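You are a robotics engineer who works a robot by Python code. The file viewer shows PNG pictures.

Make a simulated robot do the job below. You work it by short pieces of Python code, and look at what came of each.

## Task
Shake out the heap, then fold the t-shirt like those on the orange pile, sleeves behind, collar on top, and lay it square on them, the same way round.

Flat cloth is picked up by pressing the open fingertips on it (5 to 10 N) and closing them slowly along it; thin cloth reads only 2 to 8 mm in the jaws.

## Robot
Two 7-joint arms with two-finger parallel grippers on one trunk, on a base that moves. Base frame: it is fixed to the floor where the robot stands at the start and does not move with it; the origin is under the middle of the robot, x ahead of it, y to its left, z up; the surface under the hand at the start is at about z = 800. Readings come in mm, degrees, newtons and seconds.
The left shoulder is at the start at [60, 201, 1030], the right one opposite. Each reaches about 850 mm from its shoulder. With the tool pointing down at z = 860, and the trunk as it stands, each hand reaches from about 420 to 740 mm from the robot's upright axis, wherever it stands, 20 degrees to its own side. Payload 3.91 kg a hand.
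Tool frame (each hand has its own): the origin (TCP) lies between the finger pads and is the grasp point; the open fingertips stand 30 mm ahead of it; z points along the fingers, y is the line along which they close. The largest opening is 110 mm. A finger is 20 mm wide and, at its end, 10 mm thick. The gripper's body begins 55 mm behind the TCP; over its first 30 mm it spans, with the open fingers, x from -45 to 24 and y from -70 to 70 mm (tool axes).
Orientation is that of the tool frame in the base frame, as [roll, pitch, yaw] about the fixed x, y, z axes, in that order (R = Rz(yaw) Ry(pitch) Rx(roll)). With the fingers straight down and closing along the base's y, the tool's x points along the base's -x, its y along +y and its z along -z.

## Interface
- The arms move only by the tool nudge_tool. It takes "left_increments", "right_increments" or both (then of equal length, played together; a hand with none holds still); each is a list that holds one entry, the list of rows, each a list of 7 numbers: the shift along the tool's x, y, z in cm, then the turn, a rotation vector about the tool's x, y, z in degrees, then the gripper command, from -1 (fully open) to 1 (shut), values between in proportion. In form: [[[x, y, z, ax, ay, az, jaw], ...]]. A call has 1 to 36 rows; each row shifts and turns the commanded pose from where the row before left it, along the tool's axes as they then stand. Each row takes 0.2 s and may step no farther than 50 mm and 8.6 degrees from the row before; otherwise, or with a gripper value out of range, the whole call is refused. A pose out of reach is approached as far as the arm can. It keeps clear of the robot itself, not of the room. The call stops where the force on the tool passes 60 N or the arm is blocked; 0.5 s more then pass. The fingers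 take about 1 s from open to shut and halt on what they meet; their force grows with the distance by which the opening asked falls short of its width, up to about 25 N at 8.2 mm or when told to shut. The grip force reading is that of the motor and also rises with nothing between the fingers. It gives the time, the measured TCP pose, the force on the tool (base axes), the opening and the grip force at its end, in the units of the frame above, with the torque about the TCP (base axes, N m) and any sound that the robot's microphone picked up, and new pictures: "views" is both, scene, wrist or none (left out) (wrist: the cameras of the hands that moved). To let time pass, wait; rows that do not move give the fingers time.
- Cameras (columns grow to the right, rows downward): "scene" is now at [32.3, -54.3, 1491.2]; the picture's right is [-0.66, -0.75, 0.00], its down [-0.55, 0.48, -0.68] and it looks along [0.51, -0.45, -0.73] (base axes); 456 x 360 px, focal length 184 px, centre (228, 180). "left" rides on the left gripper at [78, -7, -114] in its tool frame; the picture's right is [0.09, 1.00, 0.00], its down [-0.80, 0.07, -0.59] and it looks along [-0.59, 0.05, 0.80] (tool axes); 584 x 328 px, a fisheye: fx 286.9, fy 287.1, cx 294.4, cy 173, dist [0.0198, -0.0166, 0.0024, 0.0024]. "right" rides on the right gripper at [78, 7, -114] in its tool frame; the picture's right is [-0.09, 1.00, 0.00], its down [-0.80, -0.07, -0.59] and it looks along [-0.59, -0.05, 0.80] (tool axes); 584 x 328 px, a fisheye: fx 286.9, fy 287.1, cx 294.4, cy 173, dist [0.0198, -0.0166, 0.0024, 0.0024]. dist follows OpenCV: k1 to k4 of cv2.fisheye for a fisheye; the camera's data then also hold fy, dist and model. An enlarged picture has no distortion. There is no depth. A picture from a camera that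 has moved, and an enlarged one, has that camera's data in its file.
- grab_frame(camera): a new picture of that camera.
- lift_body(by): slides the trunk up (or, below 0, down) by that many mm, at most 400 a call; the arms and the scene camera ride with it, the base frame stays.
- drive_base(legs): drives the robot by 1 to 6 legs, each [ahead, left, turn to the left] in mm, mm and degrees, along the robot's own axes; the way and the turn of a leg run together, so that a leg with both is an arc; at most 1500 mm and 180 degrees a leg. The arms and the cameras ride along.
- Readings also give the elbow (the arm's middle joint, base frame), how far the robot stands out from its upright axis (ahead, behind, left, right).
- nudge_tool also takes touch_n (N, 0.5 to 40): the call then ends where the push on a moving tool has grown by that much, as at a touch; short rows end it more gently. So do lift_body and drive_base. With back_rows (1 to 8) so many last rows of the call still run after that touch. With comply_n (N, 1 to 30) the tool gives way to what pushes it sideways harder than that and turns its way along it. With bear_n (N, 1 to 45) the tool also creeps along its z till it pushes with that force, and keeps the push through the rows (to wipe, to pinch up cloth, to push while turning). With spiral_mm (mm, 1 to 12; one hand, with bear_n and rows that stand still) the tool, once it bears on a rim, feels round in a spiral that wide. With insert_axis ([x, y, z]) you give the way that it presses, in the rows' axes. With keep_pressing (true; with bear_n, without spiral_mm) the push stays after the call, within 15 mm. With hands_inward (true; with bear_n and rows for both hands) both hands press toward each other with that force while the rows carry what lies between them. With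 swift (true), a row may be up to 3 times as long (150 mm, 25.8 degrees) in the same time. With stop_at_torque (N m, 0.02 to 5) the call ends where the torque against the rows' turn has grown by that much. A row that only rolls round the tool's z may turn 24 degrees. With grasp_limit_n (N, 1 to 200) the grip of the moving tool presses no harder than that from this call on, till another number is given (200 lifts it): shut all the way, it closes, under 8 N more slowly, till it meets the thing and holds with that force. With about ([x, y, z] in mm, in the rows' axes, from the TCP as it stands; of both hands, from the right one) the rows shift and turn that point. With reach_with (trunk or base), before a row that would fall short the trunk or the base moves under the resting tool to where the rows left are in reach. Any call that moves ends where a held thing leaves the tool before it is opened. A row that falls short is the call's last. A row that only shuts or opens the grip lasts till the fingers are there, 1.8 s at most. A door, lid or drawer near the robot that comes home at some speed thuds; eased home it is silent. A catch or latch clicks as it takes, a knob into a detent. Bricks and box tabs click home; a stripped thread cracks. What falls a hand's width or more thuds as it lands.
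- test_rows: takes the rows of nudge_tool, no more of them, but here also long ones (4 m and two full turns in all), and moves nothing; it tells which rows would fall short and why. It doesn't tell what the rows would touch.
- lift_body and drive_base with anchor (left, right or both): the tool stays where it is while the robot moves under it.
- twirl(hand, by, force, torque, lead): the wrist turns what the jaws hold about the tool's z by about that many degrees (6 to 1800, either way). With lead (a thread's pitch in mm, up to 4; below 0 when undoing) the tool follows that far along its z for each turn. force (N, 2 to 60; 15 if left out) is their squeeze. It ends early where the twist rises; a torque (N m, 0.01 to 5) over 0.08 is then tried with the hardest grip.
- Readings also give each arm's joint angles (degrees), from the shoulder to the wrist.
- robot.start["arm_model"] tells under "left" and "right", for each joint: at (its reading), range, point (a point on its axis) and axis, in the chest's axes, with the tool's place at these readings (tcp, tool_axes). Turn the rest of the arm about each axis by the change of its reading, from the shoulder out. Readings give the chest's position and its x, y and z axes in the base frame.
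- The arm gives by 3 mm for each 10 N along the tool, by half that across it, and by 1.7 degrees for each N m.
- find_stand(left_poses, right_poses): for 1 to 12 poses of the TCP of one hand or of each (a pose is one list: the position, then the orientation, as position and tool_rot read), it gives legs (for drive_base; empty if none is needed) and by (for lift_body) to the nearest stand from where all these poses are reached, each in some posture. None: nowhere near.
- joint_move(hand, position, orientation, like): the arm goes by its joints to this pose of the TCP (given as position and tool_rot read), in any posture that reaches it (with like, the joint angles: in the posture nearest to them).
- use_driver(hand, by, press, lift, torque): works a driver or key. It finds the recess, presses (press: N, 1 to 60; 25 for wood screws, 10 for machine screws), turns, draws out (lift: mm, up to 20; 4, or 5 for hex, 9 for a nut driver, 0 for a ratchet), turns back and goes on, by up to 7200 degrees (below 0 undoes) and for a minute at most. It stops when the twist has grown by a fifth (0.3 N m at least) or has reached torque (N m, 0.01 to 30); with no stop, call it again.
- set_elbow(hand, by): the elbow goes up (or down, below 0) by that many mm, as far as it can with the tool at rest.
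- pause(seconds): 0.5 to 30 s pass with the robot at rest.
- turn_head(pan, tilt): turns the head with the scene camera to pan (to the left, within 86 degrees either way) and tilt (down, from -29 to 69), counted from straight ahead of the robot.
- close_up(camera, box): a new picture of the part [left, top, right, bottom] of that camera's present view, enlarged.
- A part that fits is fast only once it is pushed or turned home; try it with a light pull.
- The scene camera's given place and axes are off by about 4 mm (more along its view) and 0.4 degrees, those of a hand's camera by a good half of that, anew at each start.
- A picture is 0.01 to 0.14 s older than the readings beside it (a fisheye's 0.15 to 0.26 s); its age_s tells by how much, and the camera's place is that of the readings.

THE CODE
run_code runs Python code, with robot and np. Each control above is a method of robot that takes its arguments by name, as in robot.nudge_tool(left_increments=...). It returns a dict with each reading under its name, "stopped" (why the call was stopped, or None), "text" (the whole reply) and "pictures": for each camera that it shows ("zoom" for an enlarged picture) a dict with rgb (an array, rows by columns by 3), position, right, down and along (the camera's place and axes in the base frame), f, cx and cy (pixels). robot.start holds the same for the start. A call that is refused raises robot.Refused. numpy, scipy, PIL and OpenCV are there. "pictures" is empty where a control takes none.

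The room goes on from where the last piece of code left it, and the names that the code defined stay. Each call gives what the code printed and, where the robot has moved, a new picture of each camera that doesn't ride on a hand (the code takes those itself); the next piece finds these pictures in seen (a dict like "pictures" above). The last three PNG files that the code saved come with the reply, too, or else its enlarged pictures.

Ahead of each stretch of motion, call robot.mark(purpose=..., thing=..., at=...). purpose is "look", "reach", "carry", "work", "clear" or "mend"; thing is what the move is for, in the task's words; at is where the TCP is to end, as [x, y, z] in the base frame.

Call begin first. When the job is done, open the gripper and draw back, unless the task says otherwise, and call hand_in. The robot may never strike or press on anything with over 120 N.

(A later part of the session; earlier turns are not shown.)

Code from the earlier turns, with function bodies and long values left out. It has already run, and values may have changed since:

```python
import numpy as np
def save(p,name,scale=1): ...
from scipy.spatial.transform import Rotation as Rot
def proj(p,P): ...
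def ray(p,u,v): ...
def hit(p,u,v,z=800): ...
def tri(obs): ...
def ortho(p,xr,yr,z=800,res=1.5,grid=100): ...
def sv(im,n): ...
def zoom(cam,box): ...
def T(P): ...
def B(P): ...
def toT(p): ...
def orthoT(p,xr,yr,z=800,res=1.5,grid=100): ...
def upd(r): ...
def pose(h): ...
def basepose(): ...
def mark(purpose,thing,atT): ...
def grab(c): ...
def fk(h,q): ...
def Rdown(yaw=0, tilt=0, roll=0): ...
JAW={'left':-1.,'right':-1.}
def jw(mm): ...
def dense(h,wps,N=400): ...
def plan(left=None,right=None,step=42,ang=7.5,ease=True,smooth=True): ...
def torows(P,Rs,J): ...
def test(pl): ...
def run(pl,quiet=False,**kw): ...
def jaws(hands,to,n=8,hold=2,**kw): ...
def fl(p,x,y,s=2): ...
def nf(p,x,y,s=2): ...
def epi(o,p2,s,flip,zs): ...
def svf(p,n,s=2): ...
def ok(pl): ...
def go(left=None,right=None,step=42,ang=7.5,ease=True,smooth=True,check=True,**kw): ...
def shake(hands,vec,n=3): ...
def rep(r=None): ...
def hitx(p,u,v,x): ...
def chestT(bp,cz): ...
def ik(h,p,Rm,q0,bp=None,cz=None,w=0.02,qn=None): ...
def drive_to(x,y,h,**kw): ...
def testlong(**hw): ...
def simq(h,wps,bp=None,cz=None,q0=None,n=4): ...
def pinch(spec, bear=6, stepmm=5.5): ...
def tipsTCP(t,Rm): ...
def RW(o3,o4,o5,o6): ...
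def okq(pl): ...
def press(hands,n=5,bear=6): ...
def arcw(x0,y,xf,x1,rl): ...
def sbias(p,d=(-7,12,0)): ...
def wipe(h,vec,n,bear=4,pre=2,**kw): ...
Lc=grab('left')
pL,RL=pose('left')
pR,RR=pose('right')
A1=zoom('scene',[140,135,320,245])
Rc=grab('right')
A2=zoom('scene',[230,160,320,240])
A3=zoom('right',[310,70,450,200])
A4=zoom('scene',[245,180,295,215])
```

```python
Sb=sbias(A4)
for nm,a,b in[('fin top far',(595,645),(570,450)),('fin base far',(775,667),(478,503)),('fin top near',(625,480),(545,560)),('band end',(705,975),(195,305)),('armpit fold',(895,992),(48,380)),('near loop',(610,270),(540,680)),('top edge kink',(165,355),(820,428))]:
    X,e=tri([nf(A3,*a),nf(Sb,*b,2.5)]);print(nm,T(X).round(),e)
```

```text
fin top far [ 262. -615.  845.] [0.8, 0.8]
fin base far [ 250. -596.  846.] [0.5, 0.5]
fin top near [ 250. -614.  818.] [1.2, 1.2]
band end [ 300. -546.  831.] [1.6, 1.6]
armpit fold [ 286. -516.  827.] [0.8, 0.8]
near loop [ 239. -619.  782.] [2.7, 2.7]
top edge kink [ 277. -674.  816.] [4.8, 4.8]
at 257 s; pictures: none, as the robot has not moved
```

```python
mark('mend','t-shirt far cuff (lay it flat)',[256,-607,860])
Rr=Rdown(32,0,-90)
go(right=[([256,-612,915],Rr,jw(34)),([256,-607,860],Rr)],step=30)
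Rc0=grab('right')
jaws(['right'],1,n=3,hold=3)
go(right=[tipsTCP([238,-616,836],Rdown(32,15,-90)),tipsTCP([222,-624,822],Rdown(32,30,-90))],step=10,ang=5)
Rc=grab('right');sv(np.vstack([Rc0['rgb'],Rc['rgb']]),'lr.png')
A2=zoom('scene',[230,160,320,240]);save(A2,'z1.png',2.5)
```

```text
stopped: None t 260.4
left [ 289.4 -150.   970.5] z [ 0.09  0.   -1.  ] x [-0.  1.  0.] F [ 0.2  0.3 -0.6] open 33.8 gf 0.1 q [18, 29, 14, 110, -42, 41, -66] elb [  60.  -67. 1392.]
right [ 255.8 -607.7  858.9] z [-0.   -0.01 -1.  ] x [ 0.54 -0.84  0.01] F [0.  0.3 0.1] open 35.6 gf 0.0 q [20, 50, 22, 114, -70, 40, -63] elb [ 150. -776. 1306.]
base [-1.525e+02 -4.203e+02  2.000e-01] chest z 1130.7 out [490.0, 290.0, 420.0, 430.0]
stopped: None t 262.5
left [ 289.5 -150.   970.4] z [ 0.09  0.   -1.  ] x [-0.  1.  0.] F [-0.   0.1 -0.4] open 33.8 gf 0.1 q [18, 29, 14, 110, -42, 41, -66] elb [  60.  -67. 1392.]
right [ 255.4 -608.2  859.1] z [ 0.   -0.01 -1.  ] x [ 0.54 -0.84  0.01] F [0.1 0.4 0.3] open 4.4 gf 15.2 q [20, 50, 22, 115, -71, 40, -63] elb [ 150. -776. 1306.]
base [-1.525e+02 -4.203e+02  2.000e-01] chest z 1130.6 out [490.0, 290.0, 420.0, 430.0]
stopped: None t 264.6
left [ 289.6 -150.3  970.3] z [ 0.09  0.   -1.  ] x [-0.  1.  0.] F [ 0.1  0.4 -0.3] open 33.8 gf 0.0 q [18, 29, 14, 110, -41, 41, -66] elb [  60.  -67. 1392.]
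right [ 209.6 -631.4  847.4] z [ 0.42  0.27 -0.87] x [ 0.53 -0.85 -0.  ] F [-0.   0.8 -0.3] open 3.9 gf 25.1 q [57, 54, 35, 136, -151, 30, -14] elb [  56. -903. 1240.]
base [-1.525e+02 -4.203e+02  2.000e-01] chest z 1130.5 out [490.0, 290.0, 420.0, 570.0]
at 265 s; pictures: scene, lr.png, z1.png
```

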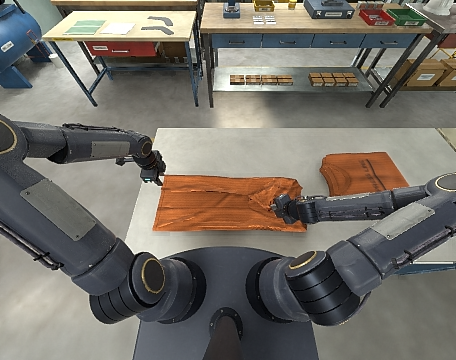

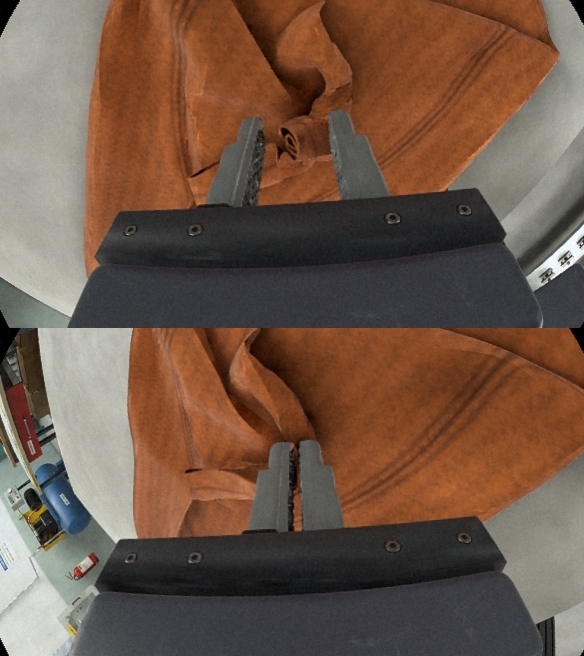

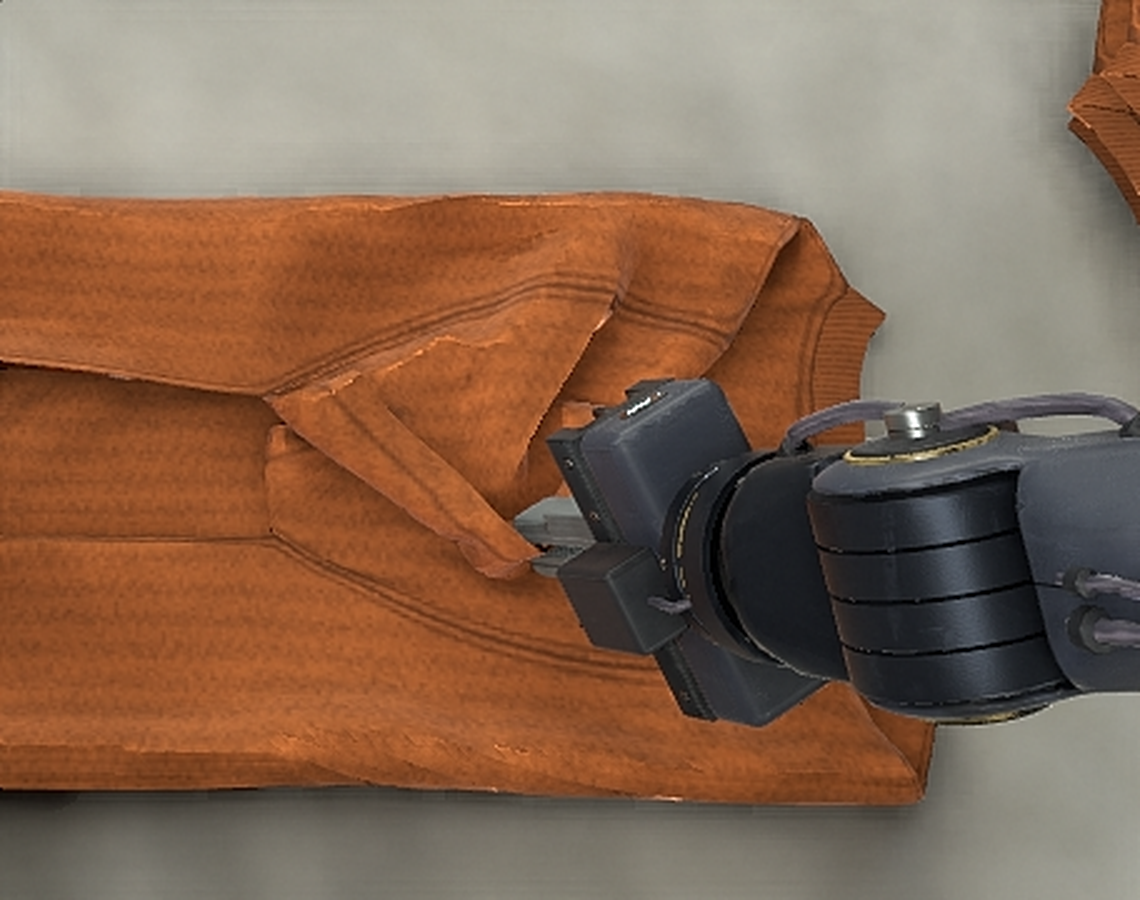

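```python
mark('clear','t-shirt far cuff',[300,-640,980])
jaws(['right'],jw(18),n=1,hold=1)
pR,RR=pose('right')
go(right=[(pR+[-14,-9,26],RR,jw(28)),([290,-680,985],Rdown(10,5,-20),jw(40))],step=28)
A1=zoom('scene',[140,135,320,245]);sv(orthoT(sbias(A1),(50,550),(-850,-50),z=810,res=0.7,grid=50),'o1.png')
Rc=grab('right');svf(Rc,'r.png',2);Lc=grab('left');save(Lc,'l.png',1.5)
```

```text
stopped: None t 265.3
left [ 289.5 -150.4  970.5] z [ 0.09  0.   -1.  ] x [-0.  1.  0.] F [ 0.   0.3 -0.3] open 33.8 gf 0.0 q [18, 29, 14, 110, -41, 41, -66] elb [  60.  -67. 1392.]
right [ 209.4 -631.7  847.8] z [ 0.42  0.27 -0.87] x [ 0.53 -0.85 -0.  ] F [-0.3  0.6 -0.7] open 17.9 gf 0.2 q [57, 54, 35, 136, -151, 30, -14] elb [  55. -902. 1241.]
base [-1.525e+02 -4.203e+02  2.000e-01] chest z 1130.5 out [490.0, 290.0, 420.0, 570.0]
stopped: None t 268.9
left [ 289.3 -150.3  970.5] z [ 0.09  0.   -1.  ] x [-0.  1.  0.] F [ 0.2  0.3 -0.1] open 33.8 gf 0.1 q [18, 29, 14, 110, -42, 41, -66] elb [  60.  -67. 1392.]
right [ 289.3 -679.9  984.8] z [ 0.08  0.02 -1.  ] x [-0.86 -0.5  -0.08] F [-0.1  0.5 -0.1] open 39.8 gf 0.0 q [40, 33, 43, 110, -55, 53, 4] elb [  49. -827. 1357.]
base [-1.525e+02 -4.203e+02  2.000e-01] chest z 1130.9 out [490.0, 290.0, 420.0, 490.0]
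at 269 s; pictures: scene, o1.png, r.png, l.png
```

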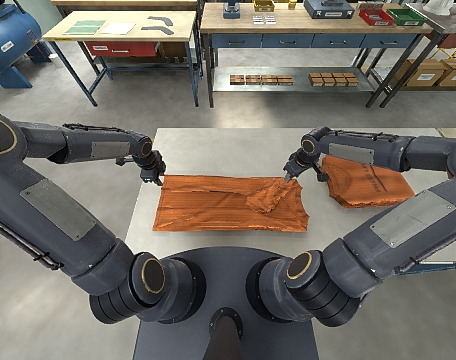

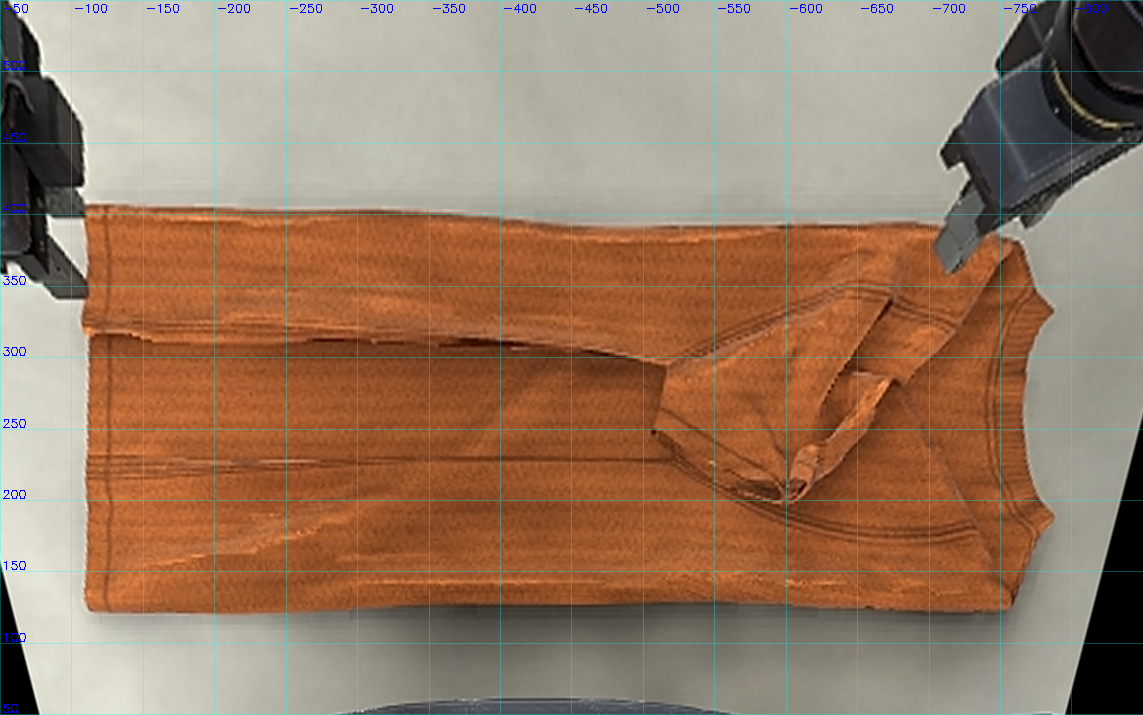

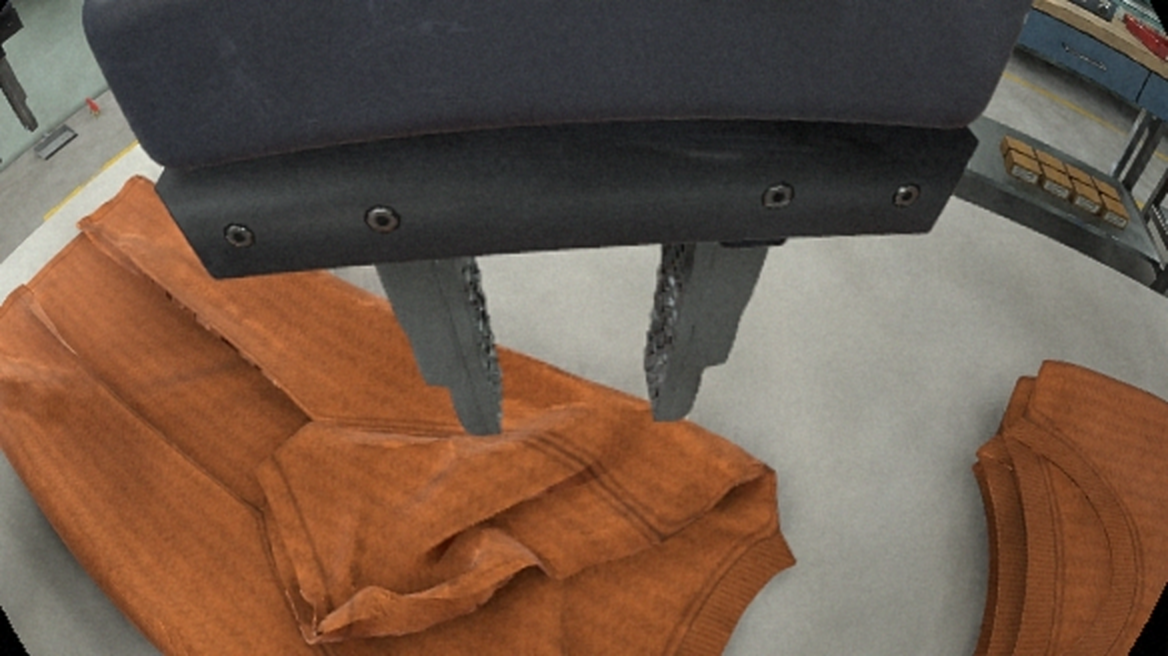

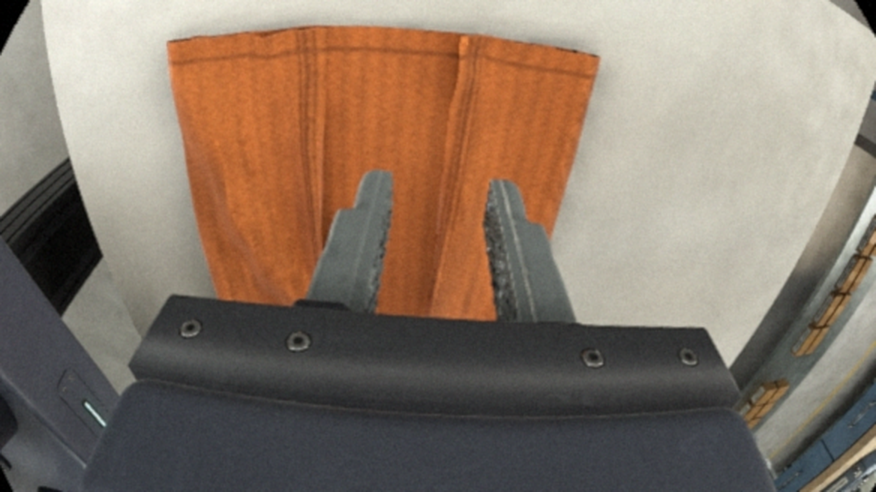

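```python
print(T(hit(Lc,168/1.5,42/1.5,806)).round(),T(hit(Lc,599/1.5,56/1.5,806)).round())
for nm,x,y in[('far sh',772,470),('far neck',794,563),('far neck base',778,533)]: print(nm,T(hit(Rc,584-x/2,328-y/2,806)).round())
def rel(w,bp):
    b=basepose();Rz=Rot.from_euler('z',b[2]-bp[2],degrees=True).as_matrix()
    return (Rz@(np.array(w[0],float)-[bp[0],bp[1],0])+[b[0],b[1],0],Rz@w[1])
def emu(seq):
    Lw=[rel(l,bp) for bp,l,r_ in seq];Rw=[rel(r_,bp) for bp,l,r_ in seq]
    return testlong(left=Lw,right=Rw)[:330]
xN,xF=155,372
def NR(t=0): return Rdown(90,t,90)      # camera towards the robot; t>0 points the fingers to the left (+y)
def FR(t=0): return Rdown(90,t,-90)     # camera on the far side
def FR2(t=0): return Rdown(90,t,90)
for psi,bx,by,dr in[(25,-150,-440,235),(25,-200,-440,300),(35,-220,-440,300),(35,-220,-440,400),(45,-260,-400,400),(15,-150,-420,235),(0,-150,-400,200)]:
  for nm,F in(('out',FR),('in',FR2)):
    b1=(bx,by,psi);b2=(bx,by-dr,psi);ya=-432+dr/2;yb=-432-dr/2
    seq=[(b1,([xN,-125,960],NR()),([xF,-400,990],F() if nm=='in' else Rdown(0,0,-100))),(b1,([xN,-122,900],NR()),([xF,-122,900],F())),(b1,([xN,-122,833],NR()),([xF,-122,833],F())),(b1,([xN,ya,1070],NR(10)),([xF,ya,1070],F(10))),
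         (b2,([xN,-760,850],NR(30)),([xF,-760,850],F(30))),(b2,([xN,-755,838],NR()),([xF,-755,838],F())),(b2,([xN,-650,1230],NR(-20)),([xF,-650,1230],F(-20)))]
    print(psi,bx,by,dr,nm,emu(seq))
```

```text
[ 119. -104.  806.] [ 408. -105.  806.]
far sh [ 379. -763.  806.]
far neck [ 330. -789.  806.]
far neck base [ 343. -776.  806.]
25 -150 -440 235 out left hand would fall short: row 5, 6 (row 5: the arm would meet the robot's body; short by 41.0 mm and 3.0 degrees; another posture of the arm reaches the last pose; with reach_with the robot looks for a place from which the rows are in reach)
25 -150 -440 235 in left hand would fall short: row 5, 6 (row 5: the arm would meet the robot's body; short by 41.0 mm and 3.0 degrees; another posture of the arm reaches the last pose; with reach_with the robot looks for a place from which the rows are in reach)
25 -200 -440 300 out every row is in reach
25 -200 -440 300 in every row is in reach
35 -220 -440 300 out left hand would fall short: row 5, 6 (row 5: the arm would meet the robot's body; short by 24.0 mm and 2.0 degrees; another posture of the arm reaches the last pose; with reach_with the robot looks for a place from which the rows are in reach)
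35 -220 -440 300 in left hand would fall short: row 5, 6 (row 5: the arm would meet the robot's body; short by 24.0 mm and 2.0 degrees; another posture of the arm reaches the last pose; with reach_with the robot looks for a place from which the rows are in reach)
35 -220 -440 400 out right hand would fall short: row 7 (row 7: joint 6 at its end (1 is at the shoulder); short by 20.0 mm and 1.0 degrees; no clear posture reaches the last pose from here; it does with the base 100.0 mm ahead and 0.0 to the left; it does with the tool turned by [-1.0, -14.0, 4.0] degrees about the base axes; with reach_with the ro
35 -220 -440 400 in right hand would fall short: row 7 (row 7: joint 6 at its end (1 is at the shoulder); short by 18.0 mm and 1.0 degrees; no clear posture reaches the last pose from here; it does with the base 100.0 mm ahead and 0.0 to the left; it does with the tool turned by [-1.0, -14.0, 4.0] degrees about the base axes; with reach_with the ro
45 -260 -400 400 out every row is in reach
45 -260 -400 400 in every row is in reach
15 -150 -420 235 out left hand would fall short: row 5, 6 (row 5: the arm would meet the robot's body; short by 41.0 mm and 3.0 degrees; another posture of the arm reaches the last pose; with reach_with the robot looks for a place from which the rows are in reach)
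15 -150 -420 235 in left hand would fall short: row 5, 6 (row 5: the arm would meet the robot's body; short by 41.0 mm and 3.0 degrees; another posture of the arm reaches the last pose; with reach_with the robot looks for a place from which the rows are in reach)
0 -150 -400 200 out right hand would fall short: row 2, 3 (row 2: joint 4 at its end (1 is at the shoulder); short by 20.0 mm and 5.0 degrees; another posture of the arm reaches the last pose; with reach_with the robot looks for a place from which the rows are in reach)
0 -150 -400 200 in right hand would fall short: row 2, 3 (row 2: joint 4 at its end (1 is at the shoulder); short by 21.0 mm and 0.0 degrees; another posture of the arm reaches the last pose; with reach_with the robot looks for a place from which the rows are in reach)
at 269 s; pictures: scene
```

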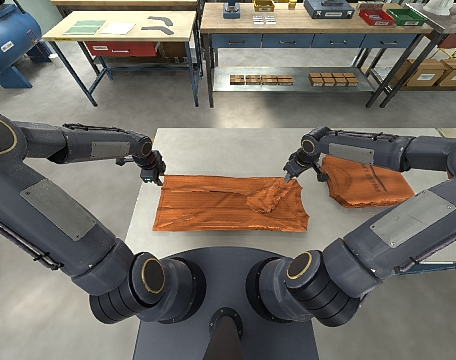

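```python
for psi,bx,by,dr in[(25,-200,-440,300),(25,-210,-440,320),(30,-220,-440,340)]:
  for nm,F in(('out',FR),('in',FR2)):
   for b3y in(-1150,-1220):
    b1=(bx,by,psi);b2=(bx,by-dr,psi);ya=-432+dr/2;b3=(bx+100,b3y,psi)
    seq=[(b1,([xN,-122,900],NR()),([xF,-300,950],F() if nm=='in' else Rdown(0,0,-130))),(b1,([xN,-122,833],NR()),([xF,-122,833],F())),(b1,([xN,ya,1070],NR(10)),([xF,ya,1070],F(10))),
         (b2,([xN,-765,850],NR(30)),([xF,-765,850],F(30))),(b2,([xN-8,-755,838],NR()),([xF-8,-755,838],F())),(b2,([xN-8,-720,1260],NR(-15)),([xF-8,-720,1260],F(-15))),
         (b3,([252,-1235,1250],NR(-15)),([469,-1235,1250],F(-15))),(b3,([252,-920,900],NR(-35)),([469,-920,900],F(-35))),(b3,([252,-860,980],NR(-30)),([469,-860,980],F(-30)))]
    print(psi,bx,by,dr,nm,b3y,emu(seq)[:200])
```

```text
25 -200 -440 300 out -1150 right hand would fall short: row 8, 9 (row 8: joint 4 at its end (1 is at the shoulder); short by 21.0 mm and 1.0 degrees; no clear posture reaches the last pose from here; it does with the base 71.0 
25 -200 -440 300 out -1220 right hand would fall short: row 8, 9 (row 8: joint 4, 6 at its end (1 is at the shoulder); short by 107.0 mm and 5.0 degrees; no clear posture reaches the last pose from here; it does with the base 2
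25 -200 -440 300 in -1150 right hand would fall short: row 8, 9 (row 8: joint 4 at its end (1 is at the shoulder); short by 21.0 mm and 1.0 degrees; no clear posture reaches the last pose from here; it does with the base 71.0 
25 -200 -440 300 in -1220 right hand would fall short: row 8, 9 (row 8: joint 4, 6 at its end (1 is at the shoulder); short by 109.0 mm and 5.0 degrees; no clear posture reaches the last pose from here; it does with the base 2
25 -210 -440 320 out -1150 right hand would fall short: row 2, 8, 9 (row 2: joint 4 at its end (1 is at the shoulder); short by 7.0 mm and 1.0 degrees; no clear posture reaches the last pose from here; it does with the base 200
25 -210 -440 320 out -1220 right hand would fall short: row 2, 8, 9 (row 2: joint 4 at its end (1 is at the shoulder); short by 7.0 mm and 1.0 degrees; no clear posture reaches the last pose from here; it does with the base 200
25 -210 -440 320 in -1150 right hand would fall short: row 2, 8, 9 (row 2: joint 4 at its end (1 is at the shoulder); short by 6.0 mm and 0.0 degrees; no clear posture reaches the last pose from here; it does with the base 200
25 -210 -440 320 in -1220 right hand would fall short: row 2, 8, 9 (row 2: joint 4 at its end (1 is at the shoulder); short by 6.0 mm and 0.0 degrees; no clear posture reaches the last pose from here; it does with the base 200
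30 -220 -440 340 out -1150 right hand would fall short: row 8, 9 (row 8: joint 4 at its end (1 is at the shoulder); short by 13.0 mm and 1.0 degrees; no clear posture reaches the last pose from here; it does with the base 100.0
30 -220 -440 340 out -1220 right hand would fall short: row 8, 9 (row 8: joint 4, 6 at its end (1 is at the shoulder); short by 100.0 mm and 4.0 degrees; no clear posture reaches the last pose from here; it does with the base 2
30 -220 -440 340 in -1150 right hand would fall short: row 8, 9 (row 8: joint 4 at its end (1 is at the shoulder); short by 13.0 mm and 1.0 degrees; no clear posture reaches the last pose from here; it does with the base 100.0
30 -220 -440 340 in -1220 right hand would fall short: row 8, 9 (row 8: joint 4, 6 at its end (1 is at the shoulder); short by 100.0 mm and 4.0 degrees; no clear posture reaches the last pose from here; it does with the base 2
at 269 s; pictures: scene
```

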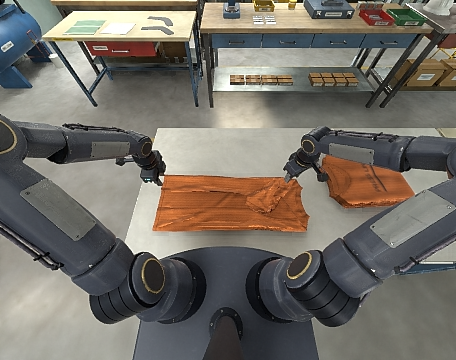

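```python
mark('reach','t-shirt hem',[372,-118,835])
drive_to(-192,-436,25)
go(left=[([140,-70,940],NR(),jw(38)),([xN,-118,885],NR())],right=[([360,-280,960],Rdown(0,0,-110),jw(38)),([xF,-118,885],FR())],ang=8.2)
Lc=grab('left');Rc=grab('right');sv(np.vstack([Lc['rgb'],Rc['rgb']]),'lr.png')
sv(np.hstack([orthoT(Lc,(80,440),(-260,-40),z=807,res=0.5,grid=20),orthoT(Rc,(80,440),(-260,-40),z=807,res=0.5,grid=20)]),'o1.png')
```

```text
stopped: None t 270.5
left [ 95.2  -4.6 970.5] z [ 0.08  0.04 -1.  ] x [-0.42  0.91  0.  ] F [-0.   0.4 -0.1] open 33.8 gf 0.0 q [18, 29, 14, 110, -42, 41, -66] elb [-147.  -25. 1392.]
right [ 318.6 -484.4  984.7] z [ 0.07  0.05 -1.  ] x [-0.57 -0.82 -0.08] F [-0.2  0.4 -0.1] open 39.8 gf 0.0 q [40, 33, 43, 110, -55, 53, 4] elb [ 163. -719. 1357.]
base [-191.  -432.4   25.1] chest z 1131.0 out [490.0, 290.0, 420.0, 490.0]
stopped: None t 275.2
left [ 155.2 -117.8  885.2] z [ 0. -0. -1.] x [-1.    0.01 -0.  ] F [-0.4  0.3 -0.1] open 36.9 gf 0.1 q [-9, 49, -4, 106, -33, 32, 11] elb [ -12.  -86. 1355.]
right [ 372.  -118.3  885.2] z [ 0.  0. -1.] x [ 1. -0.  0.] F [ 0.   0.3 -0.1] open 36.9 gf 0.1 q [-12, 93, 46, 25, -68, 81, -120] elb [ 217. -389. 1139.]
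base [-190.9 -432.4   25. ] chest z 1130.5 out [740.0, 290.0, 300.0, 290.0]
at 275 s; pictures: scene, lr.png, o1.png
```

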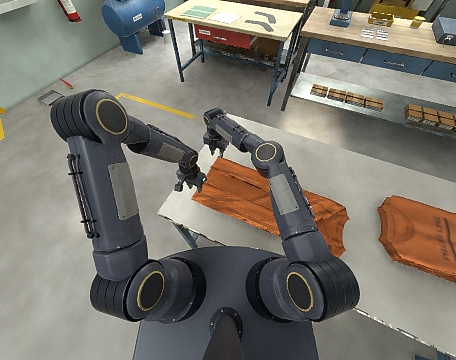

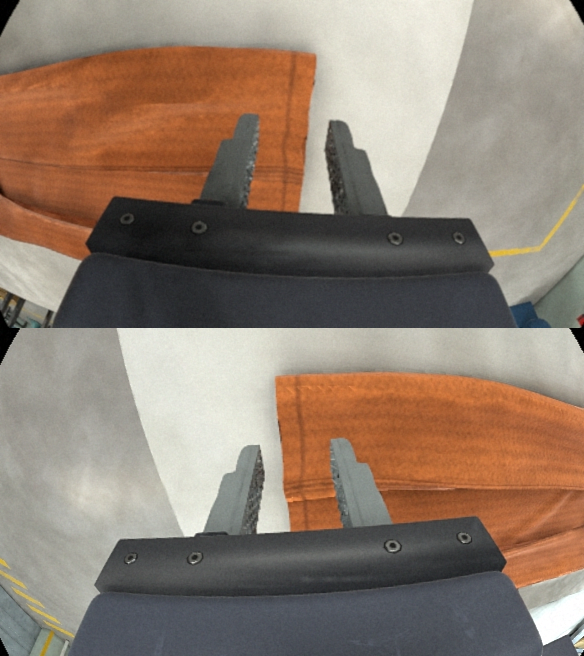

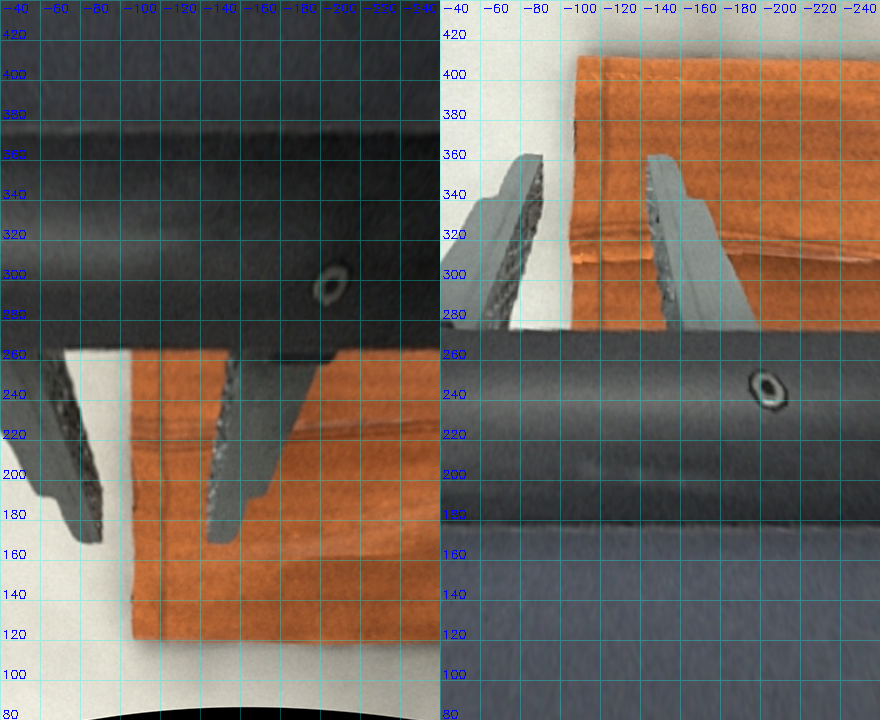

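```python
go(left=[tipsTCP([xN,-119,810],NR(-4.5))+(jw(38),)],right=[tipsTCP([xF,-120,810],FR(-4.5))+(jw(38),)],step=20,quiet=True)
press(['left','right'],n=6,bear=7)
pinch({'left':[0,-1,0],'right':[0,-1,0]},bear=7)
mark('work','fold the hem up to the shoulders',[372,-765,850])
go(left=[tipsTCP([xN,-150,835],NR(0))],right=[tipsTCP([xF,-150,835],FR(0))],step=14)
A3=zoom('left',[200,30,390,205]);A4=zoom('right',[200,30,390,205]);sv(np.hstack([A3['rgb'],A4['rgb']]),'z3.png')
```

```text
stopped: None t 278.0
left [ 155.5 -117.1  832.3] z [-0.   -0.08 -1.  ] x [-1. -0.  0.] F [-1.3  1.5  7.7] open 36.9 gf 0.0 q [-4, 57, -2, 102, -32, 28, 8] elb [  11.  -64. 1313.]
right [ 370.1 -120.8  832.3] z [ 0.   -0.08 -1.  ] x [1.   0.01 0.  ] F [0.4 1.4 6.7] open 36.9 gf 0.0 q [-18, 104, 51, 6, -74, 84, -128] elb [ 179. -350. 1089.]
base [-190.9 -432.3   25. ] chest z 1131.8 out [740.0, 290.0, 310.0, 290.0]
stopped: None t 280.0
left [ 155.9 -132.6  833.5] z [ 0.01 -0.08 -1.  ] x [-1.   -0.   -0.01] F [-0.   1.8  6.7] open 3.9 gf 24.7 q [-6, 57, -3, 104, -32, 26, 10] elb [  16.  -75. 1316.]
right [ 369.  -136.4  833.4] z [ 0.   -0.08 -1.  ] x [ 1. -0.  0.] F [-0.6  2.3  6.7] open 5.7 gf 4.6 q [-11, 99, 49, 23, -74, 82, -120] elb [ 212. -384. 1105.]
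base [-190.9 -432.3   25. ] chest z 1131.6 out [730.0, 290.0, 300.0, 290.0]
stopped: None t 281.4
left [ 155.5 -151.5  862.9] z [-0.01 -0.   -1.  ] x [-1.   -0.    0.01] F [ 0.   0.2 -0.4] open 3.9 gf 25.2 q [-15, 54, -6, 106, -32, 28, 16] elb [  12. -112. 1345.]
right [ 373.1 -151.8  862.7] z [-0. -0. -1.] x [ 1.  0. -0.] F [-0.5  0.5 -0.1] open 5.2 gf 3.8 q [-4, 91, 50, 38, -74, 78, -115] elb [ 243. -430. 1135.]
base [-190.9 -432.4   25. ] chest z 1131.5 out [730.0, 290.0, 290.0, 290.0]
at 282 s; pictures: scene, z3.png
```

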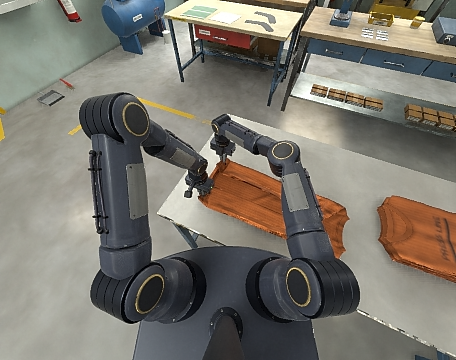

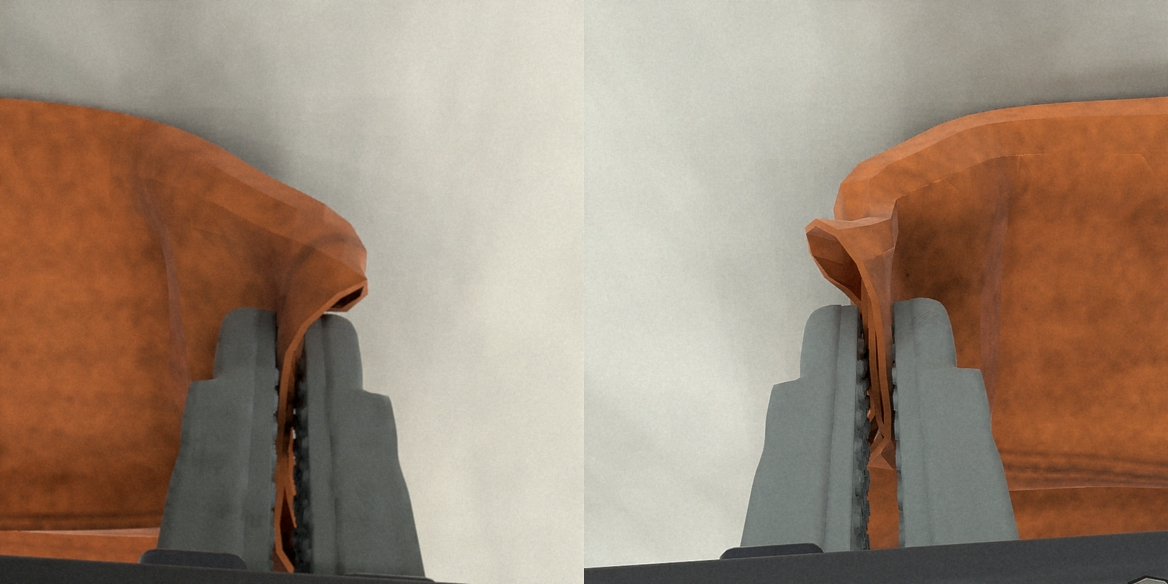

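```python
go(left=[tipsTCP([xN-2,-285,1012],NR(8))],right=[tipsTCP([xF-2,-285,1012],FR(8))],step=30,quiet=True)
b=basepose();drive_to(b[0],b[1]-300,b[2])
S=grab('scene');save(S,'s.png',2)
pl=plan(left=[tipsTCP([xN-7,-665,925],NR(20)),tipsTCP([xN-7,-715,845],NR(30))],right=[tipsTCP([xF-7,-665,925],FR(20)),tipsTCP([xF-7,-715,845],FR(30))],step=26)
if ok(pl):
    run(pl)
    Lc=grab('left');Rc=grab('right');sv(np.vstack([Lc['rgb'],Rc['rgb']]),'lr.png');A1=zoom('scene',[160,110,330,250]);save(A1,'z1.png',2.5)
```

```text
stopped: None t 287.2
left [ 151.8 -590.5 1040.9] z [-0.    0.14 -0.99] x [-1. -0.  0.] F [ 0.2  0.3 -0.5] open 3.9 gf 24.8 q [-43, 38, -2, 104, -25, 58, 33] elb [ -71. -501. 1431.]
right [ 368.9 -589.5 1040.7] z [-0.    0.15 -0.99] x [1.   0.01 0.  ] F [-0.5  0.4 -0.7] open 5.2 gf 3.5 q [20, 60, 62, 76, -64, 80, -110] elb [ 260. -913. 1255.]
base [-194.8 -736.7   25.3] chest z 1130.5 out [660.0, 290.0, 300.0, 430.0]
stopped: None t 290.3
left [ 149.  -730.3  871.3] z [-0.    0.5  -0.87] x [-1. -0.  0.] F [ 0.6  0.2 -0.6] open 3.9 gf 25.2 q [-66, 78, -6, 83, -30, 61, 60] elb [   9. -704. 1300.]
right [ 365.3 -729.9  870.9] z [ 0.    0.5  -0.87] x [ 1. -0.  0.] F [-1.3  0.4 -1.1] open 5.2 gf 3.3 q [60, 71, 63, 98, -72, 48, -128] elb [  218. -1092.  1142.]
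base [-194.9 -736.5   25.3] chest z 1132.4 out [580.0, 290.0, 290.0, 570.0]
at 290 s; pictures: scene, s.png, lr.png, z1.png
```

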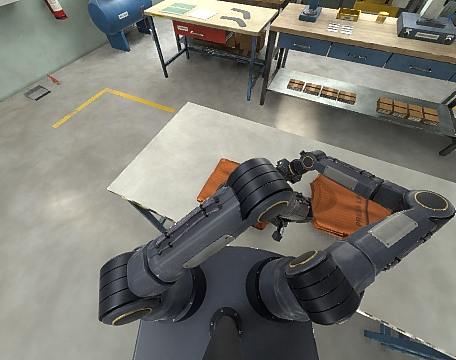

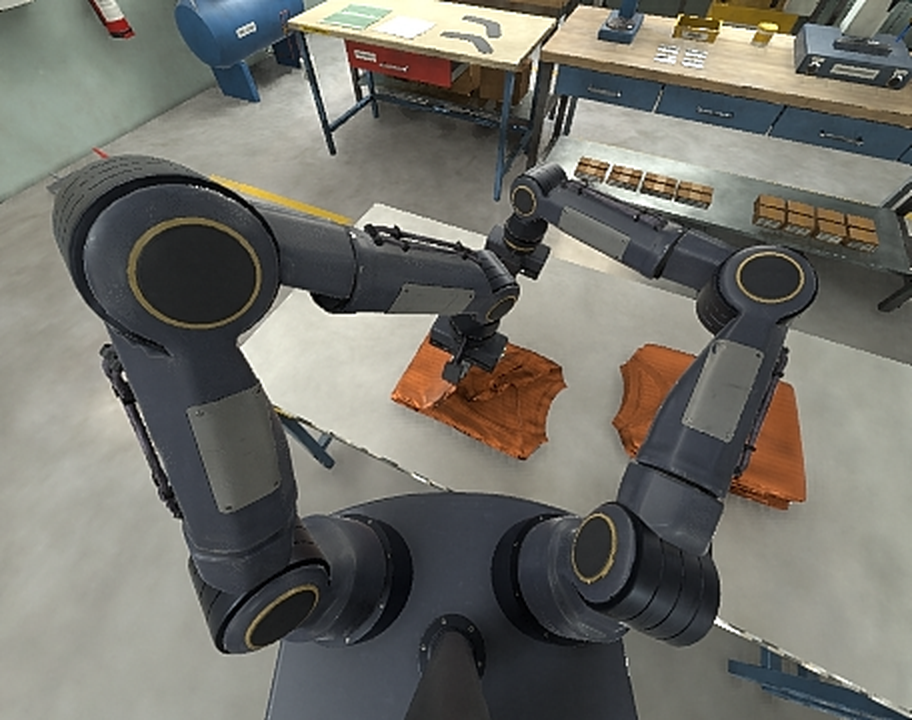

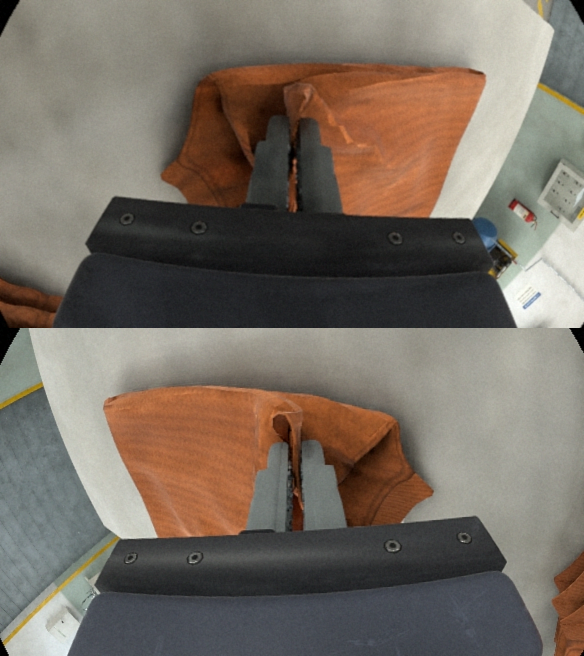

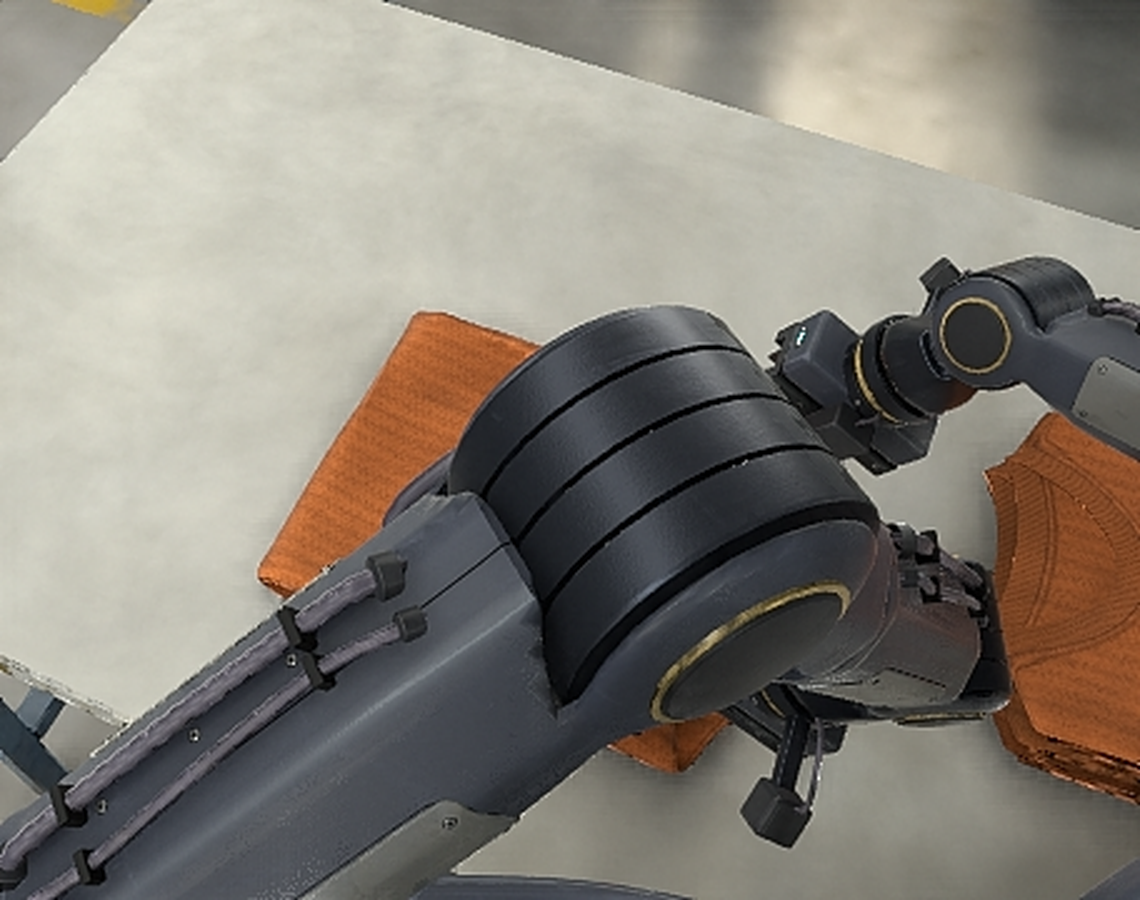

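```python
import inspect
print(pose('left')[0], pose('right')[0], basepose())
S=grab('scene'); Lc=grab('left'); Rc=grab('right')
save(S,'s.png',2); save(Lc,'l.png',2); save(Rc,'r.png',2)
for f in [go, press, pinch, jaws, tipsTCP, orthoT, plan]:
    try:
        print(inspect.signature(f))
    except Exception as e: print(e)
```

```text
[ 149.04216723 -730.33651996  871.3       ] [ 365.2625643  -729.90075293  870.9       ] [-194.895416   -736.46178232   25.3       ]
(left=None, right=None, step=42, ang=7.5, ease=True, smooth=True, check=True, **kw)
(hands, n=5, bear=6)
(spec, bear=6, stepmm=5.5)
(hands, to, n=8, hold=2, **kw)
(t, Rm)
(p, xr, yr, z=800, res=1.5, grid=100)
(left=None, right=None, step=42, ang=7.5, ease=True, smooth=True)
at 290 s; pictures: s.png, l.png, r.png
```

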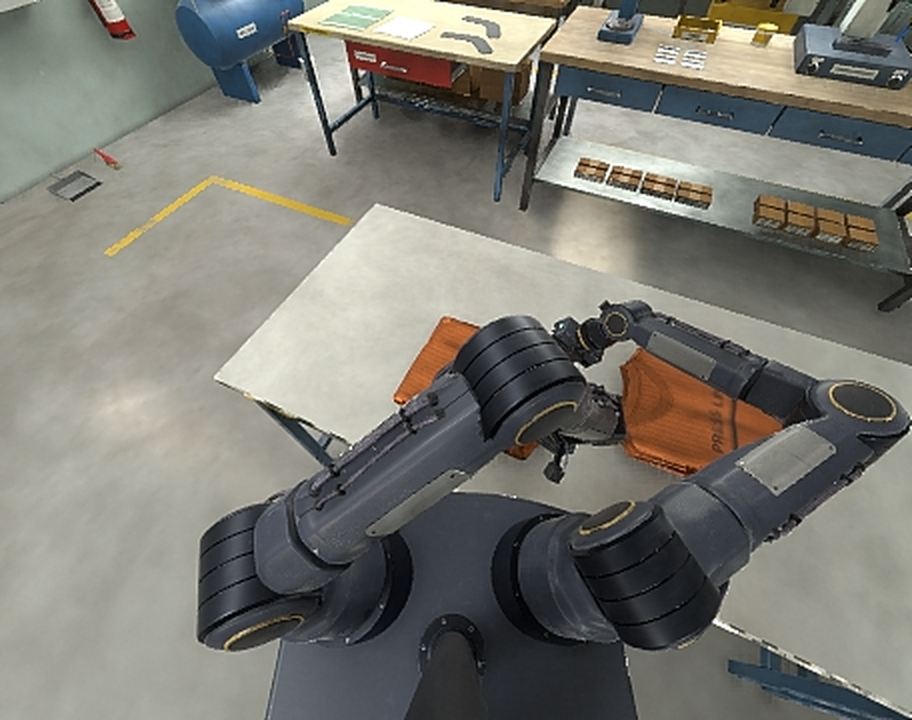

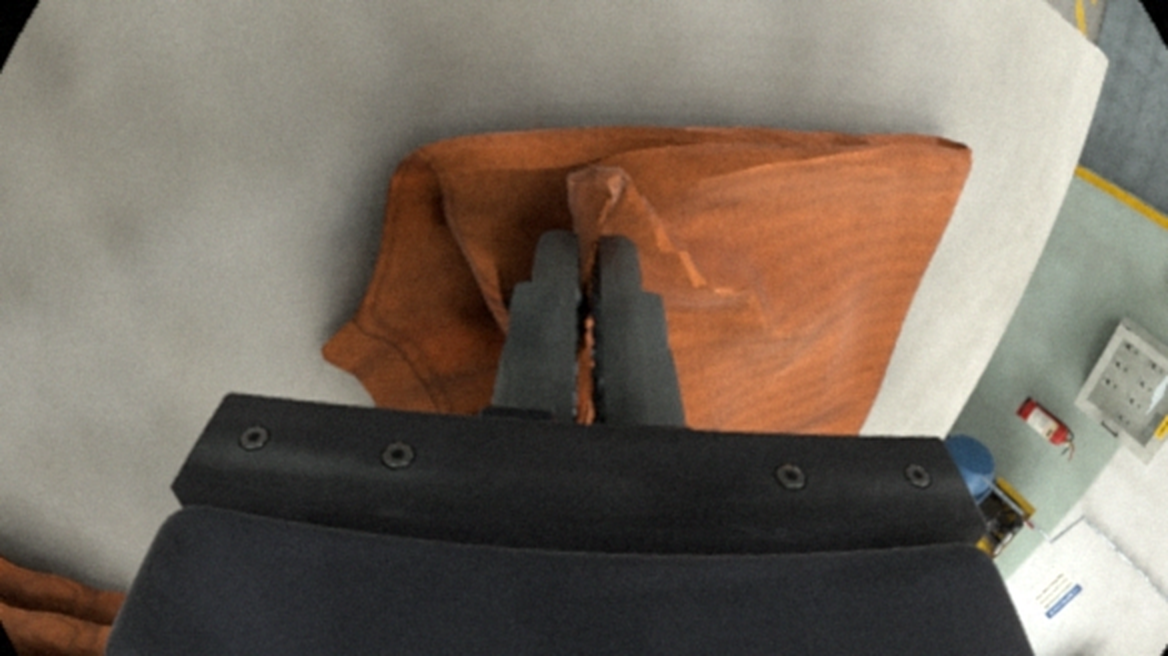

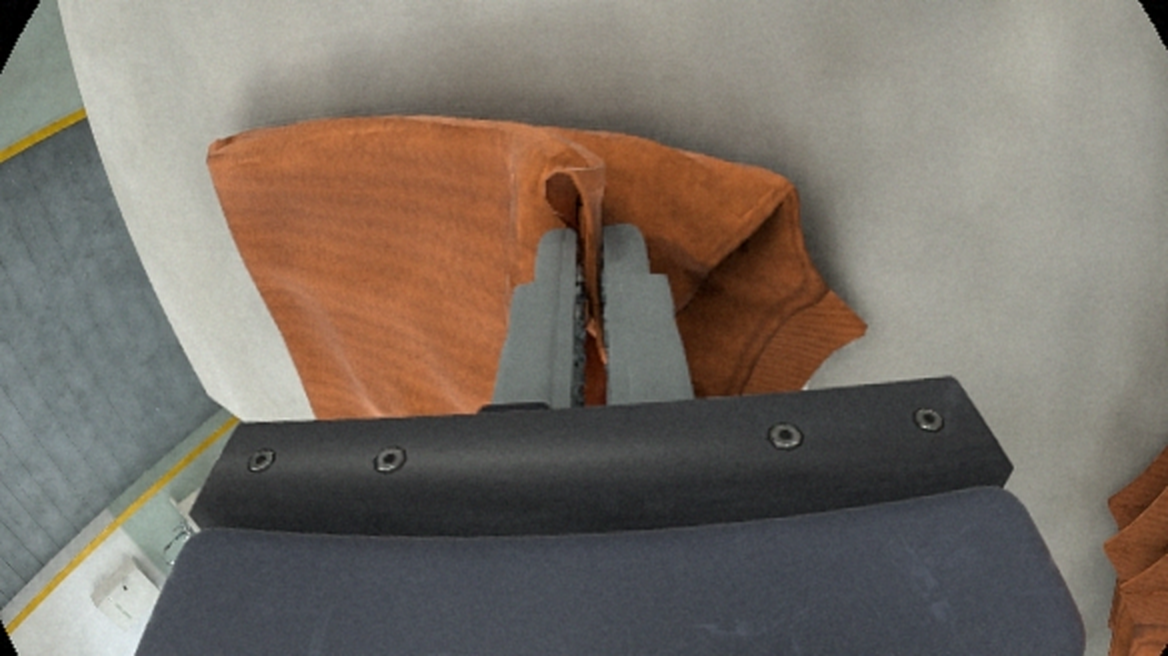

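```python
def hT(p,u,v,z,s=2): return np.round(T(hit(p,u/s,v/s,z)),0)
for nm,u,v,z in [('fold corner',970,152,812),('fold mid',863,430,815),('neck tip',324,352,803),('shoulder',400,165,806)]:
    print('L',nm,hT(Lc,u,v,z))
for nm,u,v,z in [('fold corner',207,155,812),('fold mid',314,415,815),('neck tip',866,328,803),('shoulder',792,182,806)]:
    print('R',nm,hT(Rc,u,v,z))
print(JAW, jw(20))
import dis
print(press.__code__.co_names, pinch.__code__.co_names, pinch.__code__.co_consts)
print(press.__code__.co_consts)
```

```text
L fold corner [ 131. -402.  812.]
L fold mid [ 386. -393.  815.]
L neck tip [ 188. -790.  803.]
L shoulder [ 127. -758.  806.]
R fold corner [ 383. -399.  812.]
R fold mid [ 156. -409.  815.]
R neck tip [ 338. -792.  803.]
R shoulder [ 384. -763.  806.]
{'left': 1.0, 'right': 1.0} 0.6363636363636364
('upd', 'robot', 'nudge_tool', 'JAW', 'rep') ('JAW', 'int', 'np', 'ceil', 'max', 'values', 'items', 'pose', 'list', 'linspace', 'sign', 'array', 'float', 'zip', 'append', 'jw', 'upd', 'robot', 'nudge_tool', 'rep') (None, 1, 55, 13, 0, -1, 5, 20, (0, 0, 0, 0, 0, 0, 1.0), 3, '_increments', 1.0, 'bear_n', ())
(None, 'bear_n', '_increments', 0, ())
at 290 s; pictures: none, as the robot has not moved
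```

```python
Z=zoom('scene',[180,140,270,215])
save(Z,'z.png',2)
print(Z['rgb'].shape)
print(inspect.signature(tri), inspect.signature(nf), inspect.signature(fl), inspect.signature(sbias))
print(np.round(T(Lc['position'])), np.round(T(Rc['position'])))
```

```text
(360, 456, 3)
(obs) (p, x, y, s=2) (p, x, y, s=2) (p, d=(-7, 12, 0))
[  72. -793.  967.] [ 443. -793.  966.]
at 290 s; pictures: z.png
```

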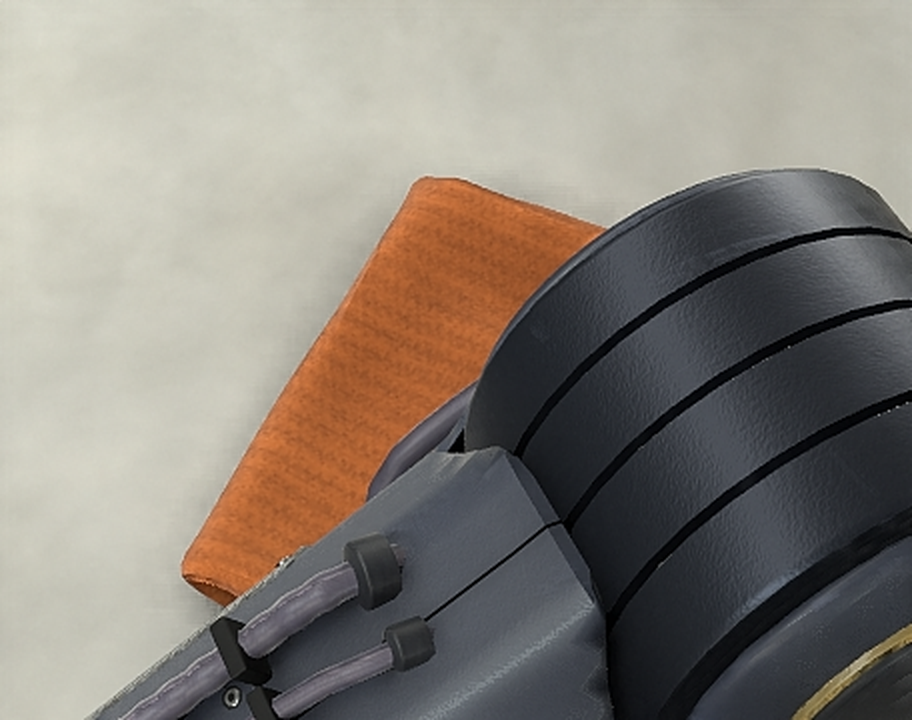

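```python
Zb=sbias(Z)
print(tri([nf(Zb,183,570),nf(Lc,970,152)]))
print(tri([nf(Zb,420,180),nf(Rc,207,155)]))
for z in (805,815,825,835):
    print(z,hT(Zb,183,570,z),hT(Lc,970,152,z),'|',hT(Zb,420,180,z),hT(Rc,207,155,z))
```

```text
(array([ 363.8387434 , -272.59653374,  829.11856105]), [0.7, 0.7])
(array([ 617.0605485 , -343.77822975,  824.98591081]), [3.9, 3.9])
805 [ 132. -437.  805.] [ 133. -385.  805.] | [ 396. -435.  805.] [ 381. -381.  805.]
815 [ 128. -441.  815.] [ 130. -410.  815.] | [ 389. -438.  815.] [ 385. -407.  815.]
825 [ 124. -444.  825.] [ 126. -435.  825.] | [ 382. -442.  825.] [ 388. -433.  825.]
835 [ 121. -448.  835.] [ 122. -460.  835.] | [ 375. -446.  835.] [ 392. -458.  835.]
at 290 s; pictures: none, as the robot has not moved
```

```python
mark('work','t-shirt hem laid on the shoulders',[257,-738,849])
r=go(left=[tipsTCP([149,-723,823],NR(30))+(1.0,)], right=[tipsTCP([365,-723,823],FR(30))+(1.0,)],step=14)
mark('clear','t-shirt hem',[257,-752,885])
jaws(['left','right'],jw(20),n=4,hold=1)
r=go(left=[tipsTCP([149,-745,845],NR(27))+(jw(22),), tipsTCP([147,-752,865],NR(8))+(jw(64),)],
     right=[tipsTCP([365,-745,845],FR(27))+(jw(22),), tipsTCP([364,-752,865],FR(8))+(jw(64),)],step=14,ang=5)
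Lc=grab('left'); Rc=grab('right'); S=grab('scene')
save(Lc,'l.png',2); save(Rc,'r.png',2); save(S,'s.png',2)
```

```text
NOT OK left hand would fall short: row 1, 2 (row 1: the arm would meet the robot's body; short by 4.0 mm and 0.0 degrees; the last pose is in reach with the trunk moved by -50.0 mm; with reach_with the robot looks for a place from which the rows are in reach)
Traceback (most recent call last):
  File "code106", line 3, in <module>
    r=go(left=[tipsTCP([149,-723,823],NR(30))+(1.0,)], right=[tipsTCP([365,-723,823],FR(30))+(1.0,)],step=14)
  File "code18", line 12, in go
    if check and not ok(pl): raise RuntimeError('plan short')
                             ^^^^^^^^^^^^^^^^^^^^^^^^^^^^^^^^
RuntimeError: plan short
at 290 s; pictures: scene
```

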